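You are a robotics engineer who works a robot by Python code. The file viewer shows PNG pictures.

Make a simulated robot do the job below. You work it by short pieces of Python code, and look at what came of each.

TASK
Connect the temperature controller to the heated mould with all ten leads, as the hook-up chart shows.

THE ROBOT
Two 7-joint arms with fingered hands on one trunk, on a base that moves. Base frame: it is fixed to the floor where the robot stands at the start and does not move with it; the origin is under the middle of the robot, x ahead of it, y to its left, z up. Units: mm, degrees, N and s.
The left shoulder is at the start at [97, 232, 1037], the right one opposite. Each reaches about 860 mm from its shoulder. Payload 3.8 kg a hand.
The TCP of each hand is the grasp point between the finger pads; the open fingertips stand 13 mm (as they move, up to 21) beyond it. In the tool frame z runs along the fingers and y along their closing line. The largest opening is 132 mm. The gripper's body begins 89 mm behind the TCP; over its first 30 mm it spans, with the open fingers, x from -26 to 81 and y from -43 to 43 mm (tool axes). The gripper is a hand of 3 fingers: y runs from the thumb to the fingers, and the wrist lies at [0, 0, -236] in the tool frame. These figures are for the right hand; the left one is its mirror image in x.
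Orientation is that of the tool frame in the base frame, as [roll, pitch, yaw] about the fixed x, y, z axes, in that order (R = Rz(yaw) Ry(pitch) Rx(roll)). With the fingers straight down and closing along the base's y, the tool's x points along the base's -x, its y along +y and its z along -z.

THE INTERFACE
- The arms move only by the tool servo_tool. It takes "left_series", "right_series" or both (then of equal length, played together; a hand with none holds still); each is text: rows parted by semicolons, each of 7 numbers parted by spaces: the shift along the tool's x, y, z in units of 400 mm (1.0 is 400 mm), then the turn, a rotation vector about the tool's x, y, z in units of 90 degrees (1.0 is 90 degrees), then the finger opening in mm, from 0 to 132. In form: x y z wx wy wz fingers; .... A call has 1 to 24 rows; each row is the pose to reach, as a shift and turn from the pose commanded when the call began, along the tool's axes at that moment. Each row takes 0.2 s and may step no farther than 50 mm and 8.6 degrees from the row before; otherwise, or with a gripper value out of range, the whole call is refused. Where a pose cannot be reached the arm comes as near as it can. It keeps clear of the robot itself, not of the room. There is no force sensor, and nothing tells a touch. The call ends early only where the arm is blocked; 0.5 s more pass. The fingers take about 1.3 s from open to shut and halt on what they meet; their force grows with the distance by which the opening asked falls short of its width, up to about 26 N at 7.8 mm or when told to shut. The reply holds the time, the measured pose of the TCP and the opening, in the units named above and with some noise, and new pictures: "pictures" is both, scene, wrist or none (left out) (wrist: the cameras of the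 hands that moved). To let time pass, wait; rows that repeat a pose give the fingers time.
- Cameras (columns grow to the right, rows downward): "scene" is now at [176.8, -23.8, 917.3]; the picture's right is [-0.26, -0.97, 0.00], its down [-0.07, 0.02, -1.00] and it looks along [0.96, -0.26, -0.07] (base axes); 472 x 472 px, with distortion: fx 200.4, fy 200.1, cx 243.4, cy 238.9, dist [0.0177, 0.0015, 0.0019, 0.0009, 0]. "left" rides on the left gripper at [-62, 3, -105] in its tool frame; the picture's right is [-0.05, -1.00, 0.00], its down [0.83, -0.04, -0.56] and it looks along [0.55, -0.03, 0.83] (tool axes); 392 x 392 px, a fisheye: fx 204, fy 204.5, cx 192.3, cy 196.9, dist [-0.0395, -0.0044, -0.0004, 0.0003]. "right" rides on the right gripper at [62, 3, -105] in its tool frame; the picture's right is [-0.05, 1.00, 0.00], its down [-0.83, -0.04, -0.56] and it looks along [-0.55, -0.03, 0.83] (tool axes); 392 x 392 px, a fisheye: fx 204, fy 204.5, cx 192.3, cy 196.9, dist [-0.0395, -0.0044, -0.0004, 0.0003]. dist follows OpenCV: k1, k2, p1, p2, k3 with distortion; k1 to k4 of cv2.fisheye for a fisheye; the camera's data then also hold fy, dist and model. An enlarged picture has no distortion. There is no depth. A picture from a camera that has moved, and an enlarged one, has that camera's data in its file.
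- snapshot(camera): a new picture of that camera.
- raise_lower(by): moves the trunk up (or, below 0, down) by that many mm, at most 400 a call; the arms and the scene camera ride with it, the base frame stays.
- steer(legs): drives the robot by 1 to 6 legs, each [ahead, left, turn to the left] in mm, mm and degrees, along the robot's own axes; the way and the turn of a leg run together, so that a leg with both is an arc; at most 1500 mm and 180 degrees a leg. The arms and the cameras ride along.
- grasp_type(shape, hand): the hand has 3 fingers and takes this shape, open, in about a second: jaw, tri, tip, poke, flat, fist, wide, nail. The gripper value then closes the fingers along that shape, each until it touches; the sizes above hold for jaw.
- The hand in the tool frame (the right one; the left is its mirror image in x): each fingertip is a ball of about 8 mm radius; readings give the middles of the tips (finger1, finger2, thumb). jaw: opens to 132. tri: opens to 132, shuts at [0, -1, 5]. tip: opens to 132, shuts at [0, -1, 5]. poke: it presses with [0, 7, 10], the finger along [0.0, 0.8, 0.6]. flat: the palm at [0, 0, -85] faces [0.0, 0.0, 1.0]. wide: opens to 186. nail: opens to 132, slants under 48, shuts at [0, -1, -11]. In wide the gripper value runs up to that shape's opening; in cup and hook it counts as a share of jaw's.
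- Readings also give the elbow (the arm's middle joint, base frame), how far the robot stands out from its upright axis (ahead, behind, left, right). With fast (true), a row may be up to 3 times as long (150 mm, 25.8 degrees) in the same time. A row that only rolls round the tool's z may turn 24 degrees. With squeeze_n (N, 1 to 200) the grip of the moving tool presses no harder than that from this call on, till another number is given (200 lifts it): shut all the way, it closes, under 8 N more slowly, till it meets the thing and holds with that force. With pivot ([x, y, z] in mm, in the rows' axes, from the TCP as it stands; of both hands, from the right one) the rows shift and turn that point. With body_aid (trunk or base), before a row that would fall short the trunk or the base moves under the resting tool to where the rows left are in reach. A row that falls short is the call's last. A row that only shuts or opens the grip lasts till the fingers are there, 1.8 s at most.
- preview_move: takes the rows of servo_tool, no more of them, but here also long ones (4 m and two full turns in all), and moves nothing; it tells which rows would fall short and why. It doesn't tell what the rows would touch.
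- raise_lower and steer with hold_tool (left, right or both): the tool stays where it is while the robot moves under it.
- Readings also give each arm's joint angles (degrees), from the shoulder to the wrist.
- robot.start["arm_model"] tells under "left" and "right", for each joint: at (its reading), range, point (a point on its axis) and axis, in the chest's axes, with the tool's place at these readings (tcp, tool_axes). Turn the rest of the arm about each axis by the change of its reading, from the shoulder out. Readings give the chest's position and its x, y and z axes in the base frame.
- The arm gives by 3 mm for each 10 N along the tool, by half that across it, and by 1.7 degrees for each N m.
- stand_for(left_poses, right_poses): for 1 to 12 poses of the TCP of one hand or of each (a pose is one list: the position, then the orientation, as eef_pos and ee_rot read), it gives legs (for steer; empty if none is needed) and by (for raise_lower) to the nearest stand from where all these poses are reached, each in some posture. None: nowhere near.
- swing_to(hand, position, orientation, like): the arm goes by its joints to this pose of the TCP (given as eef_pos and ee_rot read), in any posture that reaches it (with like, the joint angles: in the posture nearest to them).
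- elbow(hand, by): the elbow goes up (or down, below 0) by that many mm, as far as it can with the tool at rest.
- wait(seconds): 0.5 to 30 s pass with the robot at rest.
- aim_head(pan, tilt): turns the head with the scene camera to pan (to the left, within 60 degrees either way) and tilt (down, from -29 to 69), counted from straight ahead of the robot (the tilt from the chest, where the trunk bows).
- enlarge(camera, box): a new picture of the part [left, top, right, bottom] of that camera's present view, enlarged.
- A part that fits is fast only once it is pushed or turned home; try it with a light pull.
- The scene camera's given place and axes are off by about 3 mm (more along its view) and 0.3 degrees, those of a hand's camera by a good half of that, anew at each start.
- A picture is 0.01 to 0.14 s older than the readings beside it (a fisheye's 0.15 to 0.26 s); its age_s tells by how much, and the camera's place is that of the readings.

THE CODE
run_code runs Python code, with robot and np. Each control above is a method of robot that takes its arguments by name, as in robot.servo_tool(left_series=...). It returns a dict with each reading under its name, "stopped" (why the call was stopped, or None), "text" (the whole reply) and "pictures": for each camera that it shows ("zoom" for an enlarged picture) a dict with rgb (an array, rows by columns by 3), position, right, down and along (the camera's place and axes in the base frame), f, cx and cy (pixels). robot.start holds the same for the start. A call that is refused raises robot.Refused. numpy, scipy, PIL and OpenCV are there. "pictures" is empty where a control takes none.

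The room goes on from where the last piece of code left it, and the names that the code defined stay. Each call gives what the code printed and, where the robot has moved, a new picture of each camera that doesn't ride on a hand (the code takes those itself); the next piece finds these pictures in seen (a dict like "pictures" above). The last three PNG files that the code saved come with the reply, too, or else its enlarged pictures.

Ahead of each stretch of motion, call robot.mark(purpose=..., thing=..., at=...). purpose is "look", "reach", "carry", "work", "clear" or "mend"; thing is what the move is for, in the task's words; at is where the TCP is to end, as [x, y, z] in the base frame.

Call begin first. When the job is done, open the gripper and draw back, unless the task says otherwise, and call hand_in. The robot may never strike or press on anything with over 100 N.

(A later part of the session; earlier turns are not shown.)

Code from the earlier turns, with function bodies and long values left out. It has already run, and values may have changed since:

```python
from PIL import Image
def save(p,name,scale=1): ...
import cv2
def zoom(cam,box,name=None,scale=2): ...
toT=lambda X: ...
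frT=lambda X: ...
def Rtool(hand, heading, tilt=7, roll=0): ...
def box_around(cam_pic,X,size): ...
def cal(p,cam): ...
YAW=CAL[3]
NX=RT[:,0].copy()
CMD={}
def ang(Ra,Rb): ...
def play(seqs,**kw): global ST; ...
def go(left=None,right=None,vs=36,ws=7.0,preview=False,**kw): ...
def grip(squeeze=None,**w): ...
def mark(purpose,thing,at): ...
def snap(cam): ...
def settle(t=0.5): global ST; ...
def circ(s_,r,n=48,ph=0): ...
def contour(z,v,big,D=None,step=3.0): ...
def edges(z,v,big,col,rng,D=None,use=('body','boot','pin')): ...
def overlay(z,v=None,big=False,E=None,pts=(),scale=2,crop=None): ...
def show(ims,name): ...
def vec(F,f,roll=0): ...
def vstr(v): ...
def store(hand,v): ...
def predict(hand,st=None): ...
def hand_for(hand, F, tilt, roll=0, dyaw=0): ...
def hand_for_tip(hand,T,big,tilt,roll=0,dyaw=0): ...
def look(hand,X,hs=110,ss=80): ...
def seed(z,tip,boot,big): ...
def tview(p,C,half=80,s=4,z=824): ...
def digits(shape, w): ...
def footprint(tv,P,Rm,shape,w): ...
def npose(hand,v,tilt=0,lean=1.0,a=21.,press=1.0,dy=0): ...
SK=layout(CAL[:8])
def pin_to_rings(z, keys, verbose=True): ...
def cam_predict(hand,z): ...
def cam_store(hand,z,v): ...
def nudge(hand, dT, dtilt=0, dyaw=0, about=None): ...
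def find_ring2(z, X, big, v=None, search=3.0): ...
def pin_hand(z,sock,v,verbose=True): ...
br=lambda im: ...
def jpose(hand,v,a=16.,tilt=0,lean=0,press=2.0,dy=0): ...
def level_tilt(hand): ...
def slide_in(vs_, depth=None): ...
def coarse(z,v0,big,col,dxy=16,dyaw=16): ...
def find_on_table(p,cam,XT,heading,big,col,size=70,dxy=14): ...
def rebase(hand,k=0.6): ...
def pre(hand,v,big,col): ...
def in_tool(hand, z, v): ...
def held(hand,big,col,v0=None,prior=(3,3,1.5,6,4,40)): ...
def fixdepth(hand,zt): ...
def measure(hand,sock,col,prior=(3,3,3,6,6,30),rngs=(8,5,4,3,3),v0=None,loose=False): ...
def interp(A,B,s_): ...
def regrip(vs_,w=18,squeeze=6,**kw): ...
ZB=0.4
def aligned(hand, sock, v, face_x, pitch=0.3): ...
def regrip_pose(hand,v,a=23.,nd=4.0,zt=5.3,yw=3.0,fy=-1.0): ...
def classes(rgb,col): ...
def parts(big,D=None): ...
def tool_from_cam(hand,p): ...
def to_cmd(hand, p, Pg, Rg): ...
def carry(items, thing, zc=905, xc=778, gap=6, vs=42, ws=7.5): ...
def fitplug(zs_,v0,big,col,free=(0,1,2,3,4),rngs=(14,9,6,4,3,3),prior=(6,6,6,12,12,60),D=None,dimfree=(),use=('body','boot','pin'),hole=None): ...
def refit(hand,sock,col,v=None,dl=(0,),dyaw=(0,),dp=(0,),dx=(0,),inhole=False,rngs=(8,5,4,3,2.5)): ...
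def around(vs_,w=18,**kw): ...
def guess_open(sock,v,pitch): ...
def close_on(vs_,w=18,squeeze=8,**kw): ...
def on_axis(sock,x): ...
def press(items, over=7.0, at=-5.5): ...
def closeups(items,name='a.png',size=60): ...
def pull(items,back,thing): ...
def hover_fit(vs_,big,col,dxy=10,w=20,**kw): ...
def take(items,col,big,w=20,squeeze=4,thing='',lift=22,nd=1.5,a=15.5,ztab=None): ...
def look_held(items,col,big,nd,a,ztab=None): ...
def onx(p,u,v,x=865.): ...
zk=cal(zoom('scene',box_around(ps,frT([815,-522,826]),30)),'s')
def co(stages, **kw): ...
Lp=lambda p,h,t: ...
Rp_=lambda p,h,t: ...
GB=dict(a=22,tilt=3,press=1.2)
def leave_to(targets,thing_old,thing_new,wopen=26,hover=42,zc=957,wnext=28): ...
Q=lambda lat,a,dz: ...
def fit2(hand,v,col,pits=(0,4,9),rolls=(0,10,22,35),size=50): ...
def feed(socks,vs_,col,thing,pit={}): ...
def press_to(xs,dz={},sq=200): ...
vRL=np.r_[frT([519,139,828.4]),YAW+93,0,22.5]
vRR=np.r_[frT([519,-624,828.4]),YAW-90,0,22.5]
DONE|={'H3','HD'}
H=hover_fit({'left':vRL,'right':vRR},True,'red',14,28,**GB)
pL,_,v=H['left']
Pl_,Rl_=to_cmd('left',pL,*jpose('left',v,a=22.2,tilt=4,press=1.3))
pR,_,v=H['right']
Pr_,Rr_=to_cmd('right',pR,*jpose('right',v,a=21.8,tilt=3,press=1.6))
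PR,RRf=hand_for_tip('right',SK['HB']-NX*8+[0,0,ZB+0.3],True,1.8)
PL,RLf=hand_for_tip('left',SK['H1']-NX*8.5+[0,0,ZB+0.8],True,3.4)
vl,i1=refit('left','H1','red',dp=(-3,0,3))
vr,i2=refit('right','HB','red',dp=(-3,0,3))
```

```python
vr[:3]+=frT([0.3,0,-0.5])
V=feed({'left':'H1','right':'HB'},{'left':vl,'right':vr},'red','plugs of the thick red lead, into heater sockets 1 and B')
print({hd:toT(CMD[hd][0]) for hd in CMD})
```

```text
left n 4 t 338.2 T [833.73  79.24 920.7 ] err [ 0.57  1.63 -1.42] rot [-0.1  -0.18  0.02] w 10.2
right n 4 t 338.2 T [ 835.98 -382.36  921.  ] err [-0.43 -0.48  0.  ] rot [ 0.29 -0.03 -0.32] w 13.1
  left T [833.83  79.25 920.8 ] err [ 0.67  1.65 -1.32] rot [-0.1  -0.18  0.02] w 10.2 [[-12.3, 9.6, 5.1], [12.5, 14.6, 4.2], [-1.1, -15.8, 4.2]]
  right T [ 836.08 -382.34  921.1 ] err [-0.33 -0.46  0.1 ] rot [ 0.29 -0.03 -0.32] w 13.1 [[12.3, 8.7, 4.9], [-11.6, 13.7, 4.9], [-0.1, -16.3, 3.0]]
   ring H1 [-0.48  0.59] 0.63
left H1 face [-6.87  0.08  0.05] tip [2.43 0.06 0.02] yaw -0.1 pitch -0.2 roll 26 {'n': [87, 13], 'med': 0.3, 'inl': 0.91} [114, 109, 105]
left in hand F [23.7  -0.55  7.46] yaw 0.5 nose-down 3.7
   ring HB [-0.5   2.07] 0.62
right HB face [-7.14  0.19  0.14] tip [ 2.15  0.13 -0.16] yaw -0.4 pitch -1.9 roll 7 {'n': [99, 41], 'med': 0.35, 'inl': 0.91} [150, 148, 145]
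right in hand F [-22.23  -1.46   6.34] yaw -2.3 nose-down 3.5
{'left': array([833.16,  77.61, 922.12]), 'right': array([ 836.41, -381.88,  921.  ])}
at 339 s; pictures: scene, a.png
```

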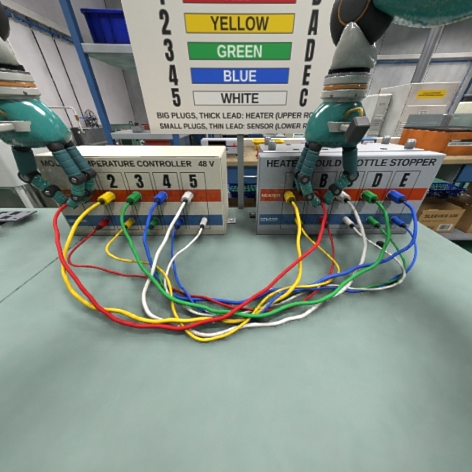

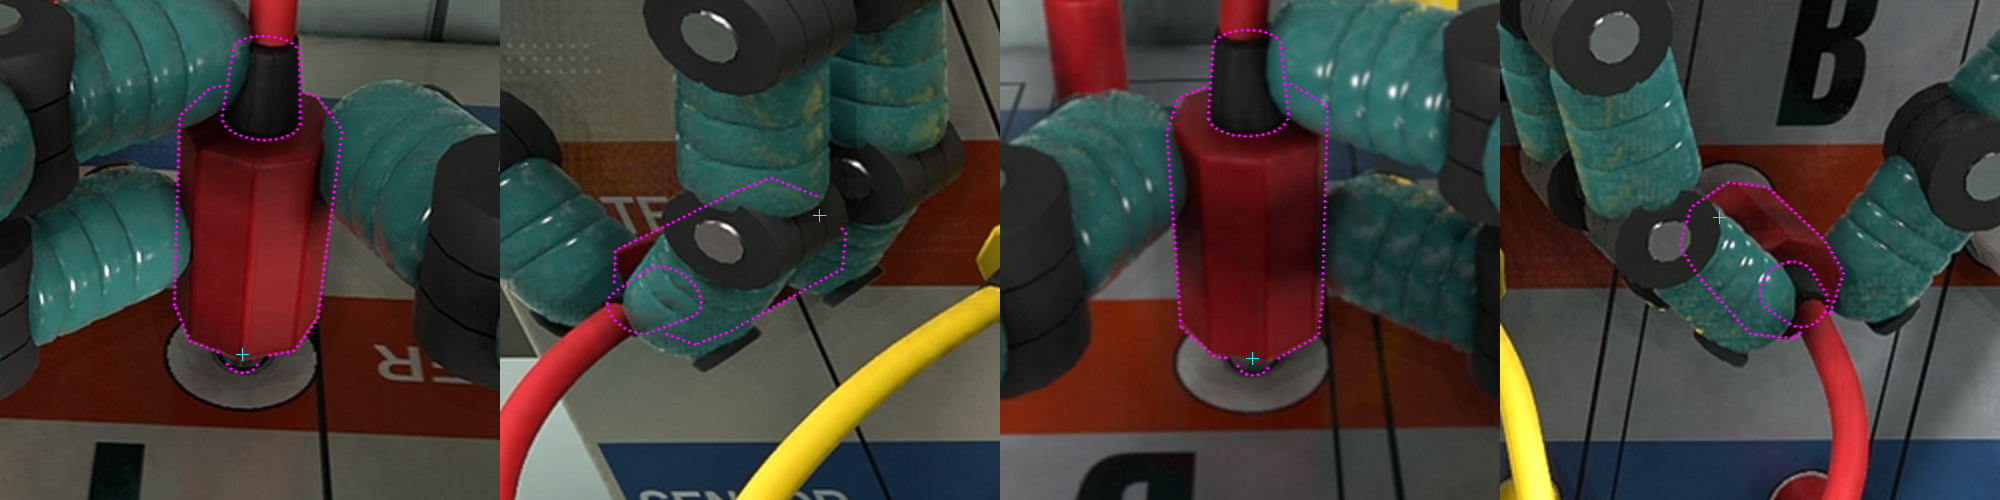

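```python
mark('work','plugs of the thick red lead, press home',CMD['left'][0]+NX*6.5)
press_to({'left':847.9,'right':850.0},{'left':-0.3,'right':-0.7},sq=20)
closeups({'left':'H1','right':'HB'})
```

```text
left n 6 t 340.2 T [842.57  78.7  921.9 ] err [-5.33  1.09 -0.82] rot [-0.    0.32 -0.17] w 10.4
right n 6 t 340.2 T [ 842.63 -382.07  921.6 ] err [-7.37 -0.19  0.4 ] rot [ 0.07  0.46 -0.22] w 12.8
  left T [842.57  78.7  921.9 ] err [-5.33  1.09 -0.82] rot [-0.    0.32 -0.17] w 10.4 [[-12.1, 7.9, 5.2], [11.7, 13.2, 5.4], [-0.1, -14.4, 3.8]]
  right T [ 842.63 -382.07  921.7 ] err [-7.37 -0.19  0.5 ] rot [ 0.07  0.46 -0.22] w 12.7 [[12.4, 9.1, 4.0], [-11.9, 13.3, 4.7], [-0.1, -15.5, 2.4]]
at 341 s; pictures: scene, a.png
```

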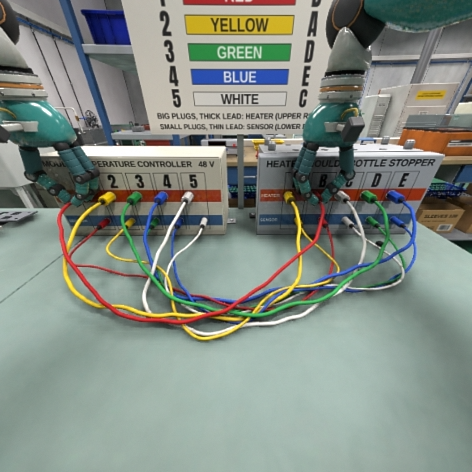

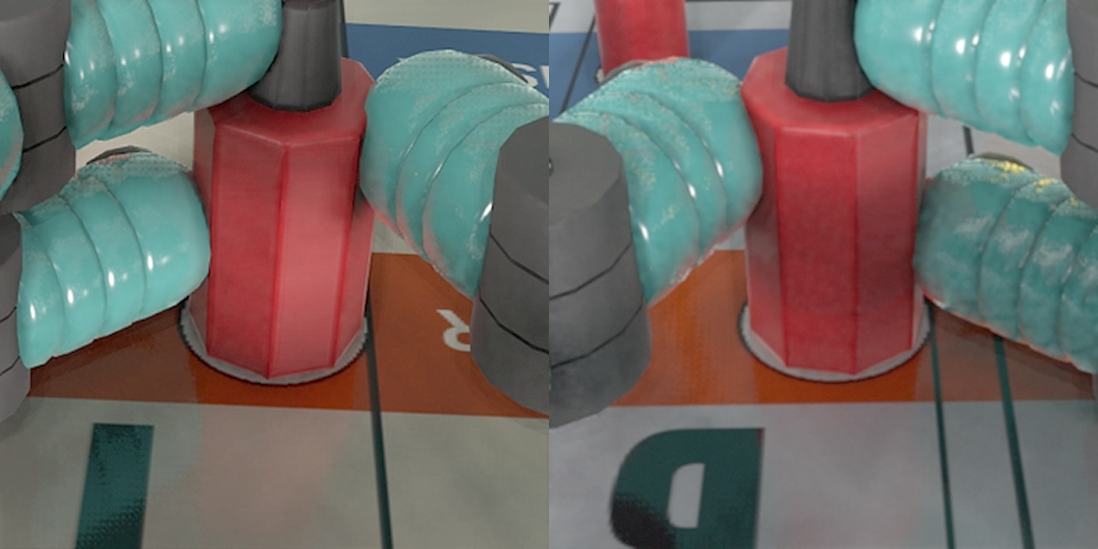

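```python
mark('work','plugs of the thick red lead, light pull',CMD['left'][0]-NX*9)
go(left=[(*nudge('left',[-8.6,0,-0.7]),0,3.2)],right=[(*nudge('right',[-10.2,0,-0.7]),0,3.2)],squeeze_n=3); settle()
closeups({'left':'H1','right':'HB'})
```

```text
left n 4 t 342.0 T [840.04  77.53 921.8 ] err [ 0.74 -0.08 -0.22] rot [-0.1  -0.28 -0.08] w 9.5
right n 4 t 342.0 T [ 843.16 -381.06  920.4 ] err [ 3.36  0.82 -0.1 ] rot [ 0.2  -0.23 -0.32] w 10.7
  left T [839.82  77.6  921.6 ] err [ 0.52 -0.01 -0.42] rot [-0.1  -0.18 -0.08] w 9.3 [[-11.9, 8.6, 5.2], [11.8, 13.2, 6.4], [0.2, -16.2, 4.4]]
  right T [ 843.14 -380.96  920.2 ] err [ 3.34  0.92 -0.3 ] rot [ 0.3  -0.23 -0.42] w 10.4 [[11.7, 9.2, 5.9], [-11.9, 14.2, 5.7], [0.1, -17.1, 5.2]]
at 343 s; pictures: scene, a.png
```

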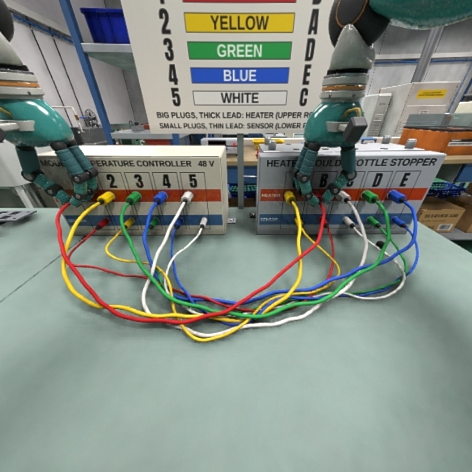

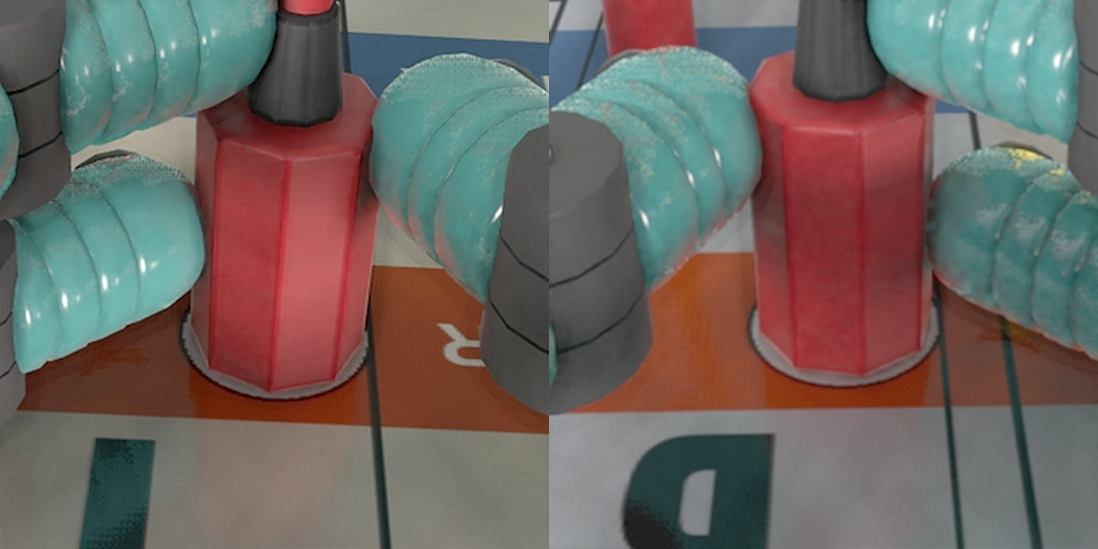

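```python
DONE|={'H1','HB'}
mark('clear','plugs of the thick red lead',frT([740,50,1030]))
grip(squeeze=12,left=26,right=26)
go(left=[(*nudge('left',[-8,0,34]),26,26),(frT([740,50,1030]),Rtool('left',YAW,3),90)],right=[(*nudge('right',[-8,0,34]),26,26),(frT([740,-420,1030]),Rtool('right',YAW,3),90)],vs=40,squeeze_n=200); settle(1.0)
ps=cal(snap('scene'),'s'); save(ps,'c.png',2)
z1=cal(zoom('scene',[60,150,220,310][:2]+[220,310]),'s'); z2=cal(zoom('scene',[270,150,430,310]),'s')
show([overlay(z1),overlay(z2)],'a.png')
show([br(overlay(zoom('left',box_around(cal(snap('left'),'l'),frT([850,-20,890]),230)),scale=2.4)),br(overlay(zoom('right',box_around(cal(snap('right'),'r'),frT([850,-445,890]),230)),scale=2.4))],'b.png')
```

```text
left n 1 t 343.5 T [838.36  78.96 921.4 ] err [-0.94  1.35 -0.62] rot [-0.1  -0.18 -0.08] w 25.6
right n 1 t 343.5 T [ 840.47 -382.46  920.3 ] err [ 0.67 -0.58 -0.2 ] rot [ 0.3  -0.23 -0.42] w 25.8
left n 5 t 345.1 T [ 737.27   52.41 1031.1 ] err [-2.73  2.41  1.1 ] rot [ 0.1  -0.   -0.12] w 85.2
right n 5 t 345.1 T [ 738.56 -421.87 1028.3 ] err [-1.44 -1.87 -1.7 ] rot [ 0.2  -0.   -0.22] w 85.3
  left T [ 737.41   52.23 1031.4 ] err [-2.59  2.23  1.4 ] rot [ 0.1  -0.   -0.12] w 87.3 [[-11.4, 52.3, 6.4], [12.2, 51.5, 5.2], [0.0, -54.2, 4.0]]
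  right T [ 738.42 -422.2  1028.6 ] err [-1.58 -2.2  -1.4 ] rot [ 0.2  -0.   -0.22] w 87.1 [[11.6, 52.7, 6.7], [-12.1, 52.2, 4.4], [-0.3, -54.0, 4.2]]
at 346 s; pictures: scene, c.png, a.png, b.png
```

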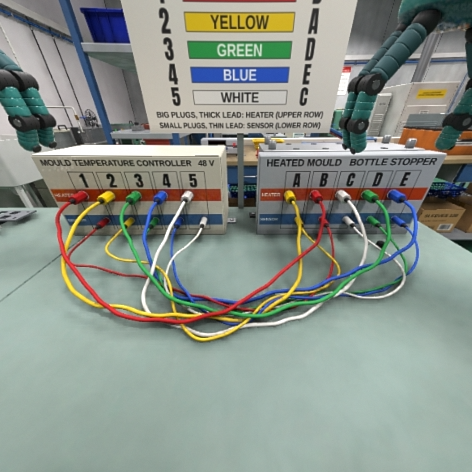

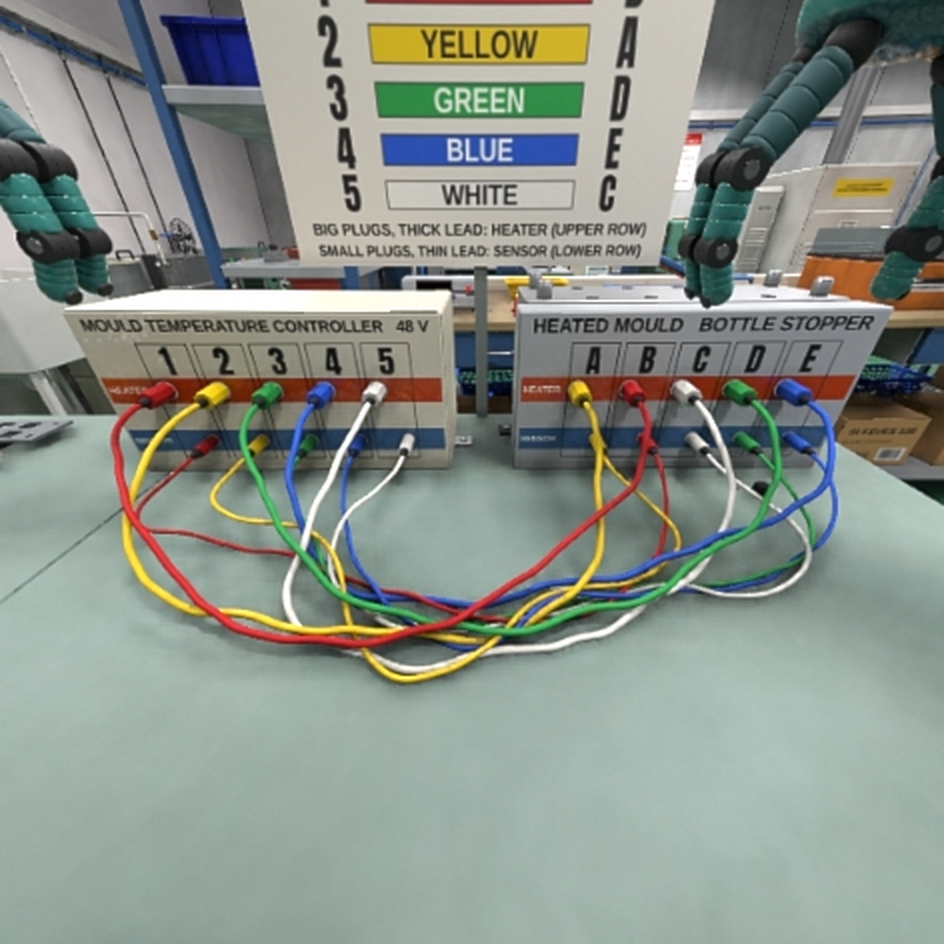

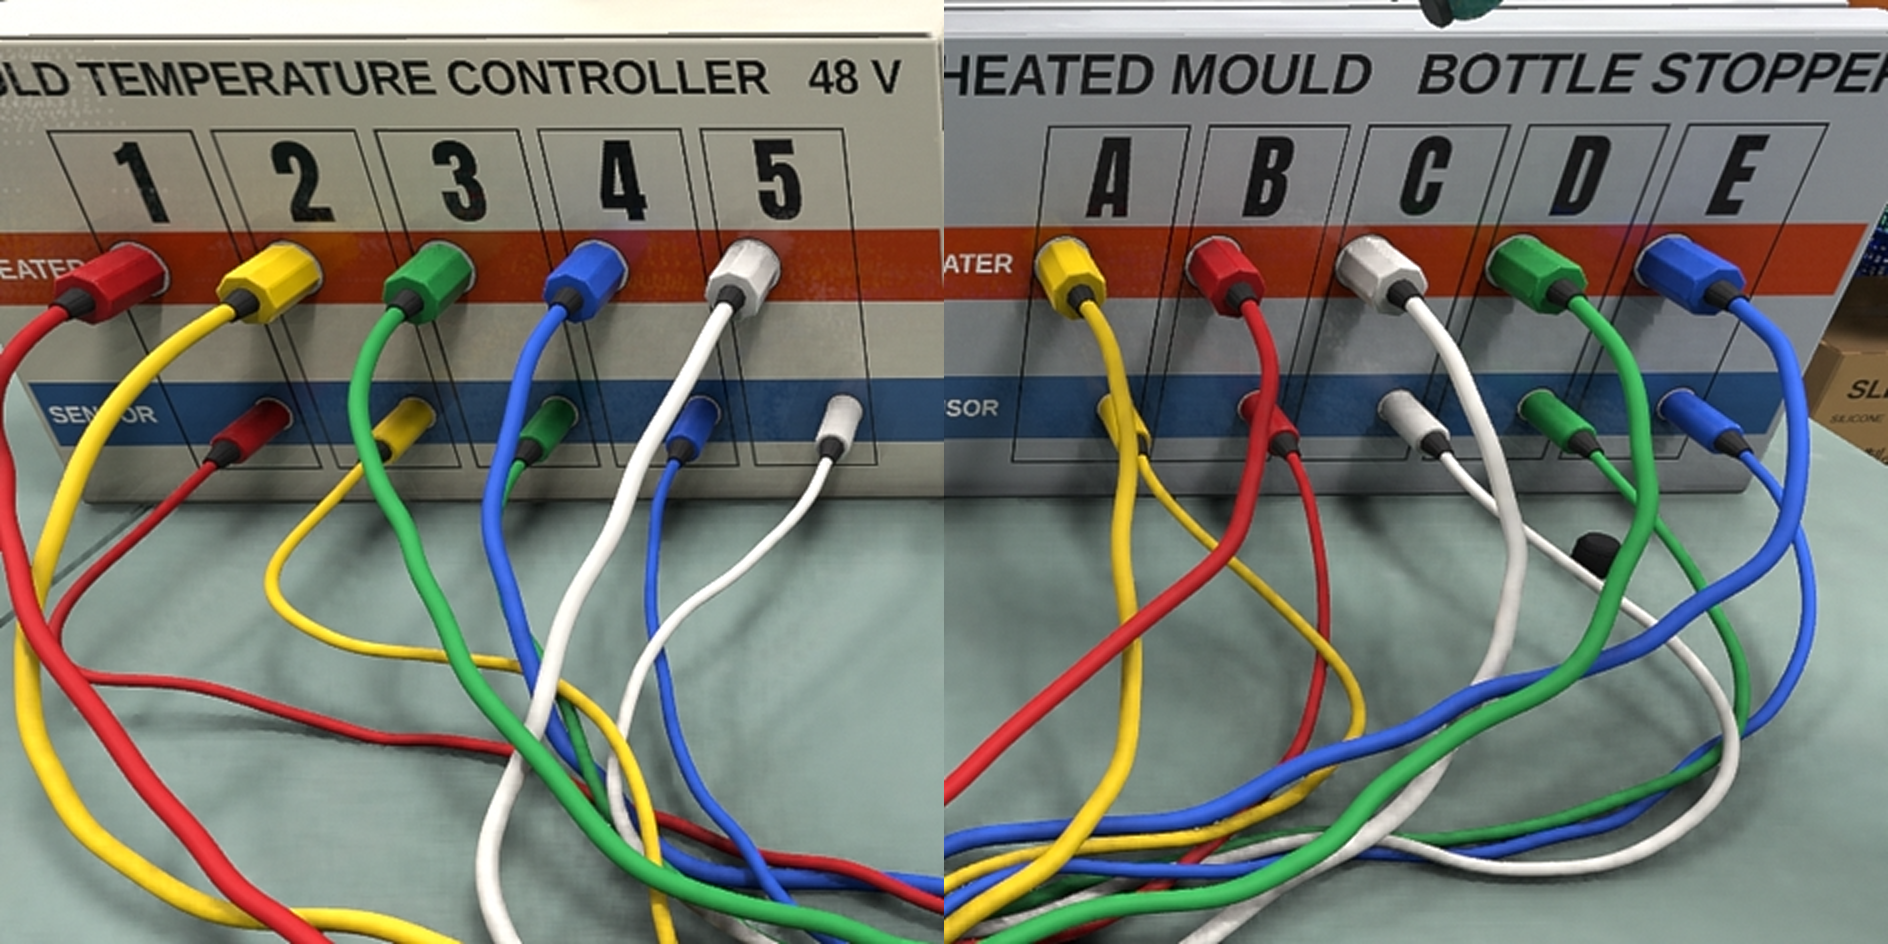

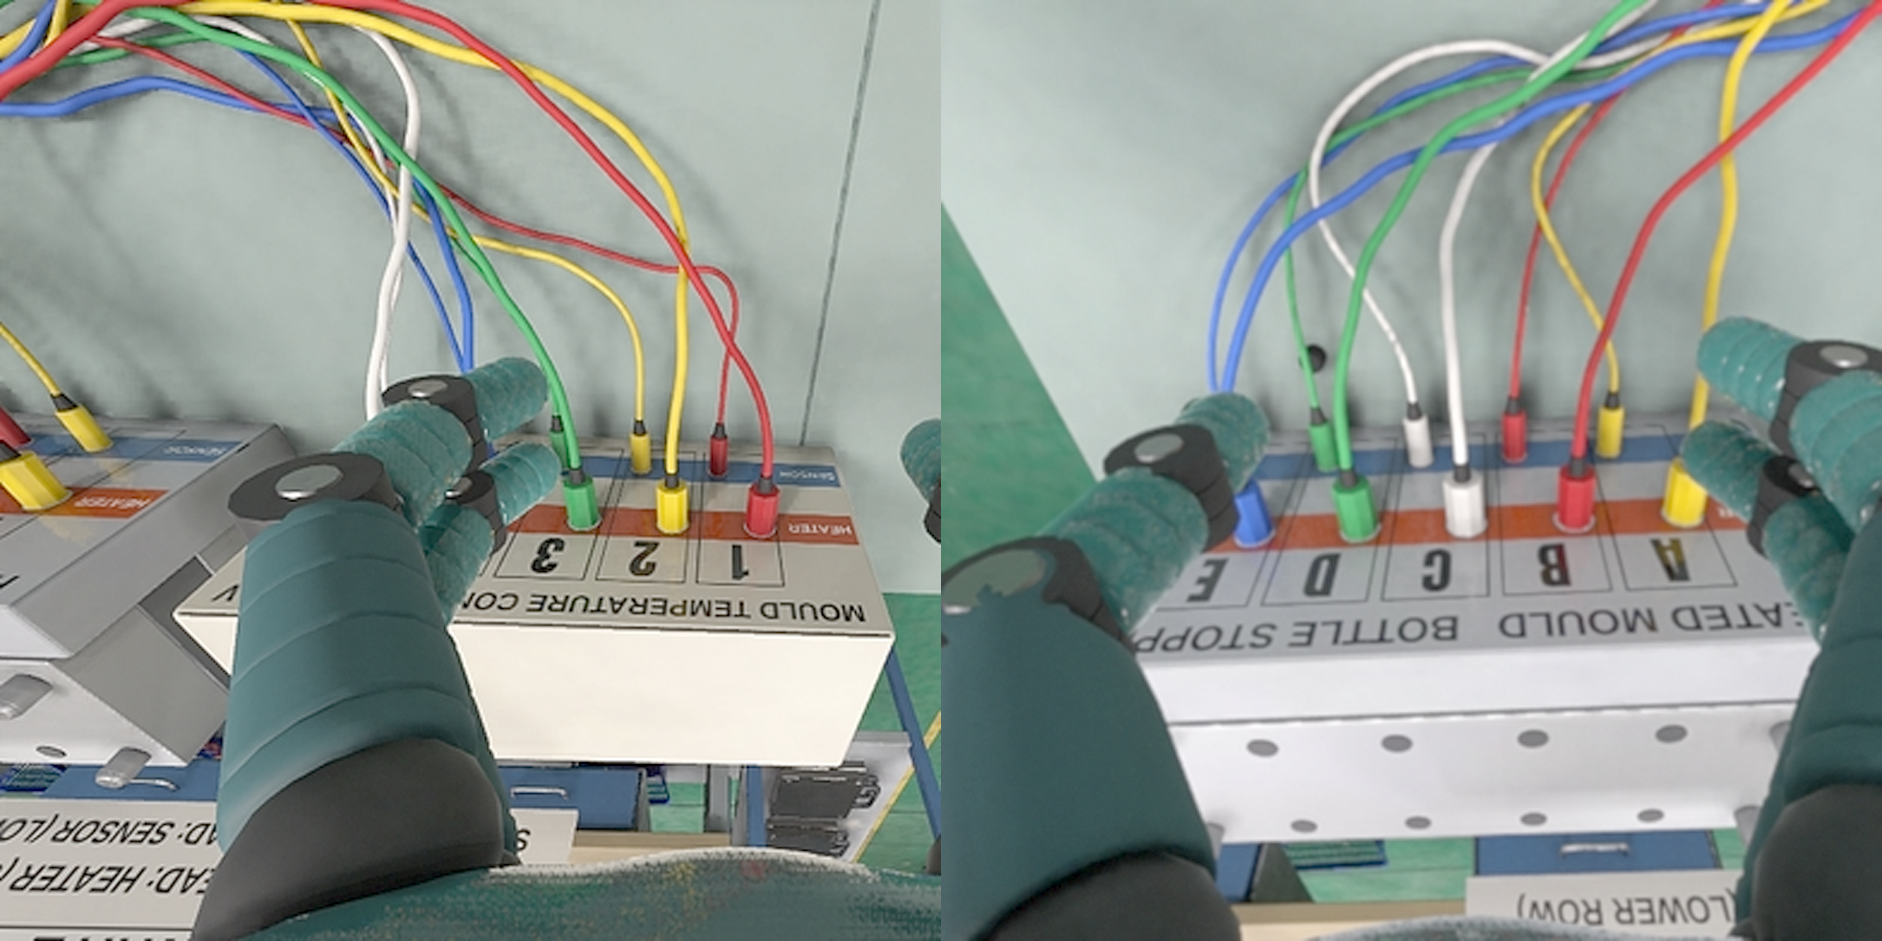

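```python
rows=[]
for row in 'HS':
    for grp in ('12345','ABCDE'):
        ims=[]
        for k in grp:
            z=cal(zoom('scene',box_around(ps,SK[row+k]-NX*13,34)),'s'); v=np.r_[SK[row+k],YAW,0,22.5]
            ims.append(cv2.resize(br(overlay(z,v,row=='H',scale=1)),(360,360),interpolation=cv2.INTER_AREA))
        rows.append(np.hstack(ims))
Image.fromarray(np.vstack(rows[:2])).save('a.png'); Image.fromarray(np.vstack(rows[2:])).save('b.png')
zk2=cal(zoom('scene',box_around(ps,frT([815,-522,826]),30)),'s'); show([zk['rgb'],zk2['rgb']],'c.png')
```

```text
at 346 s; pictures: a.png, b.png, c.png
```

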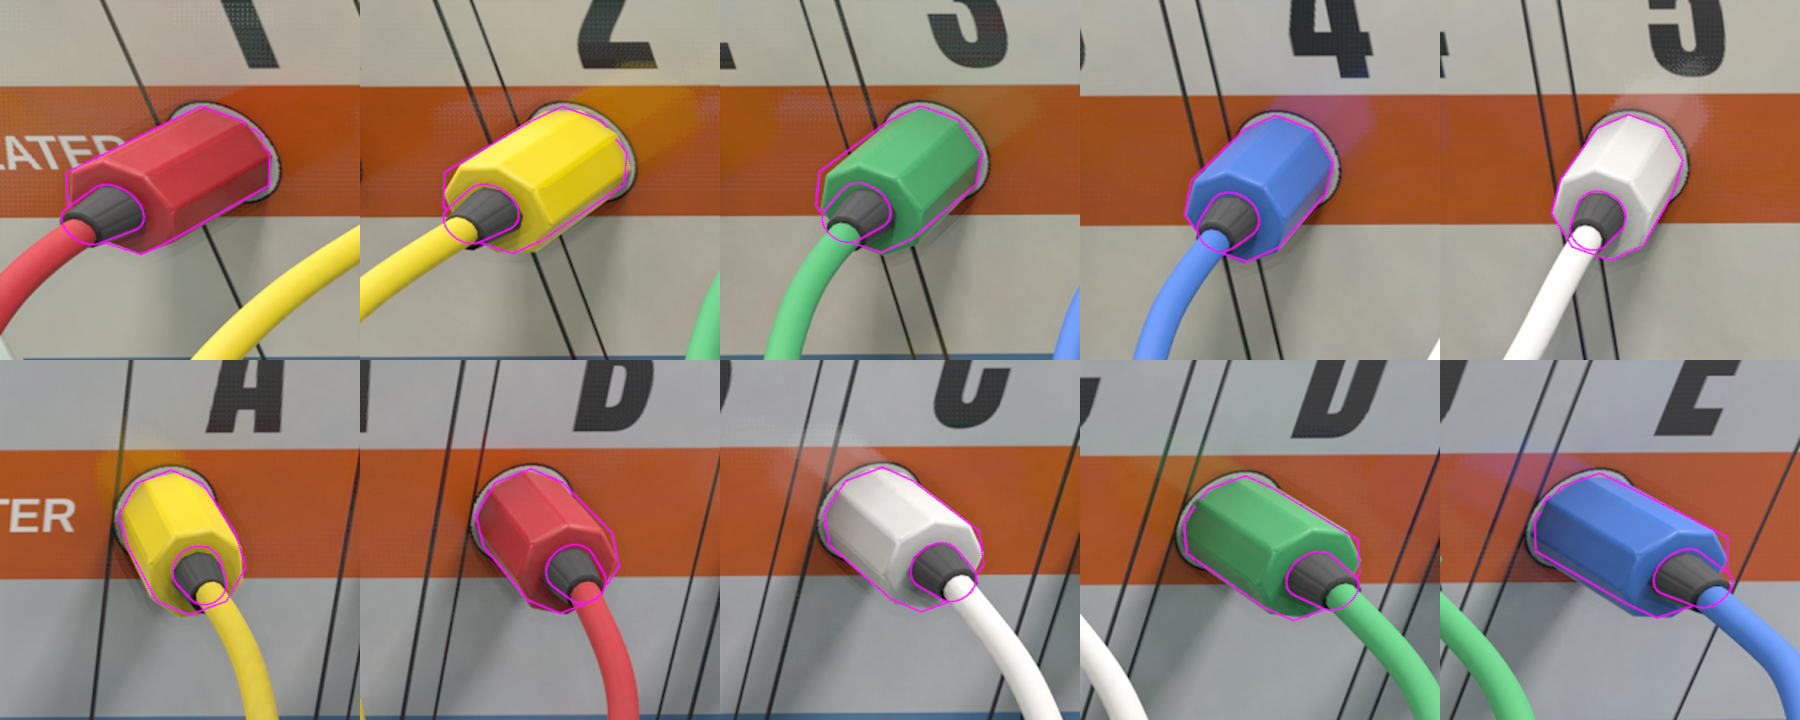

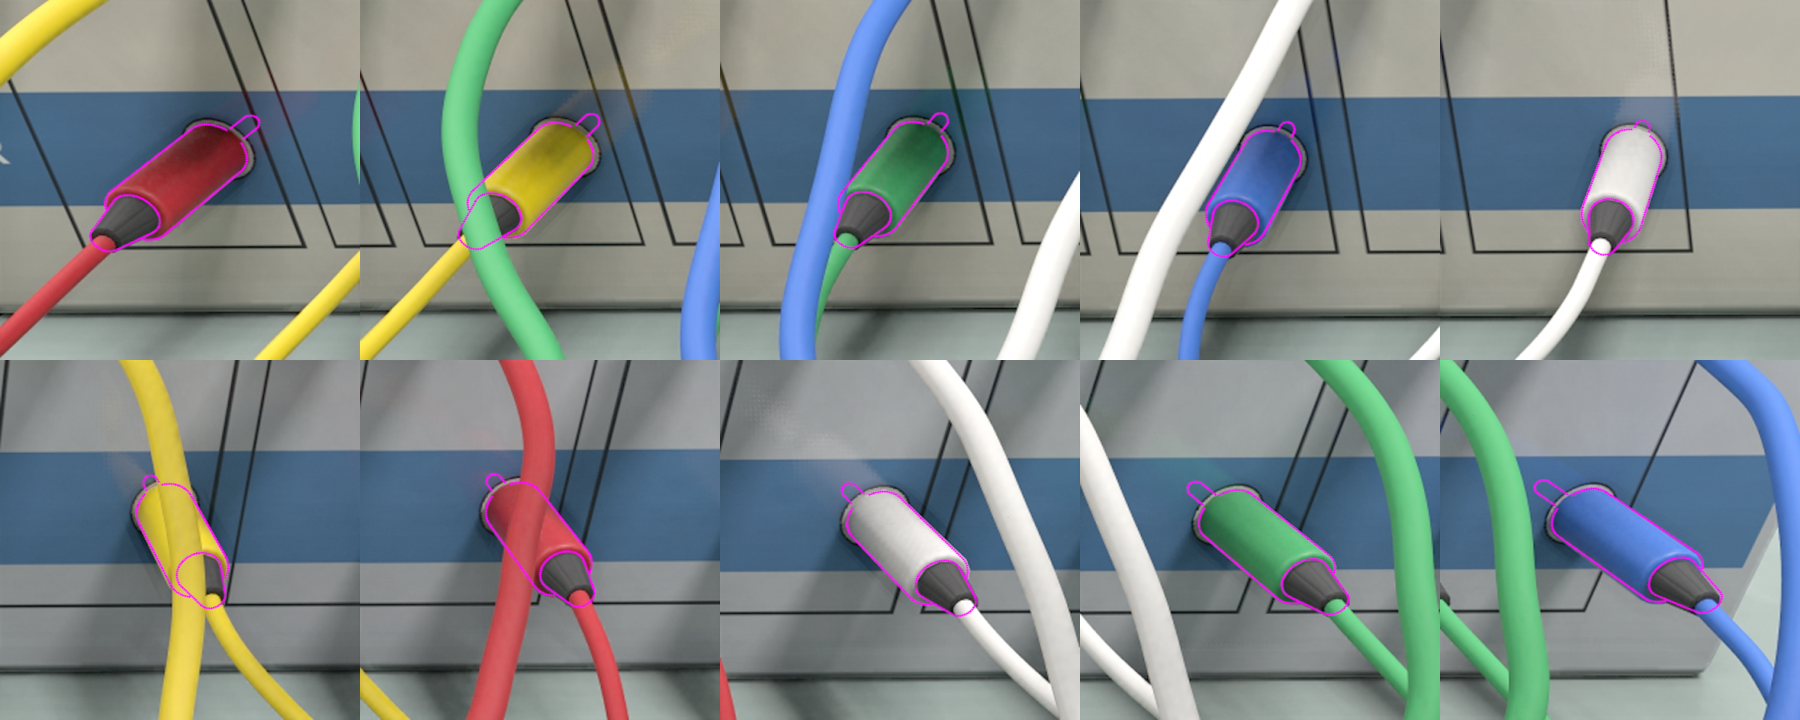

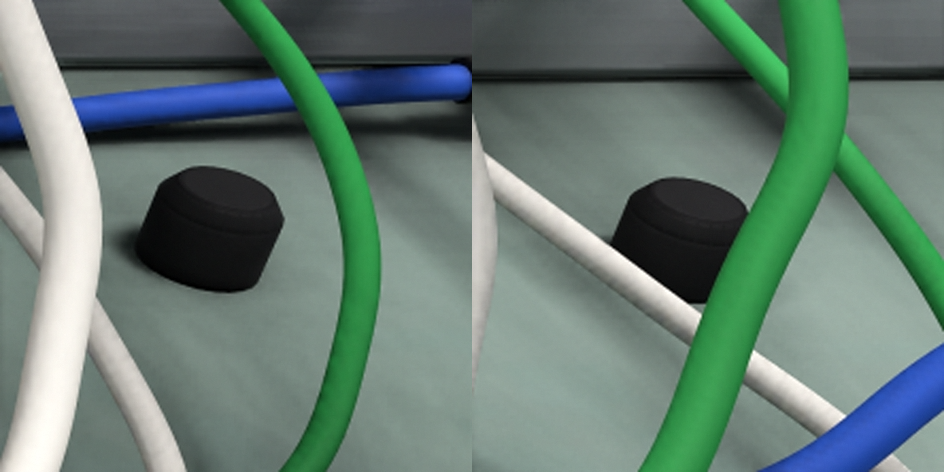

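Request:
hand_in()

```text
Handed in.
```

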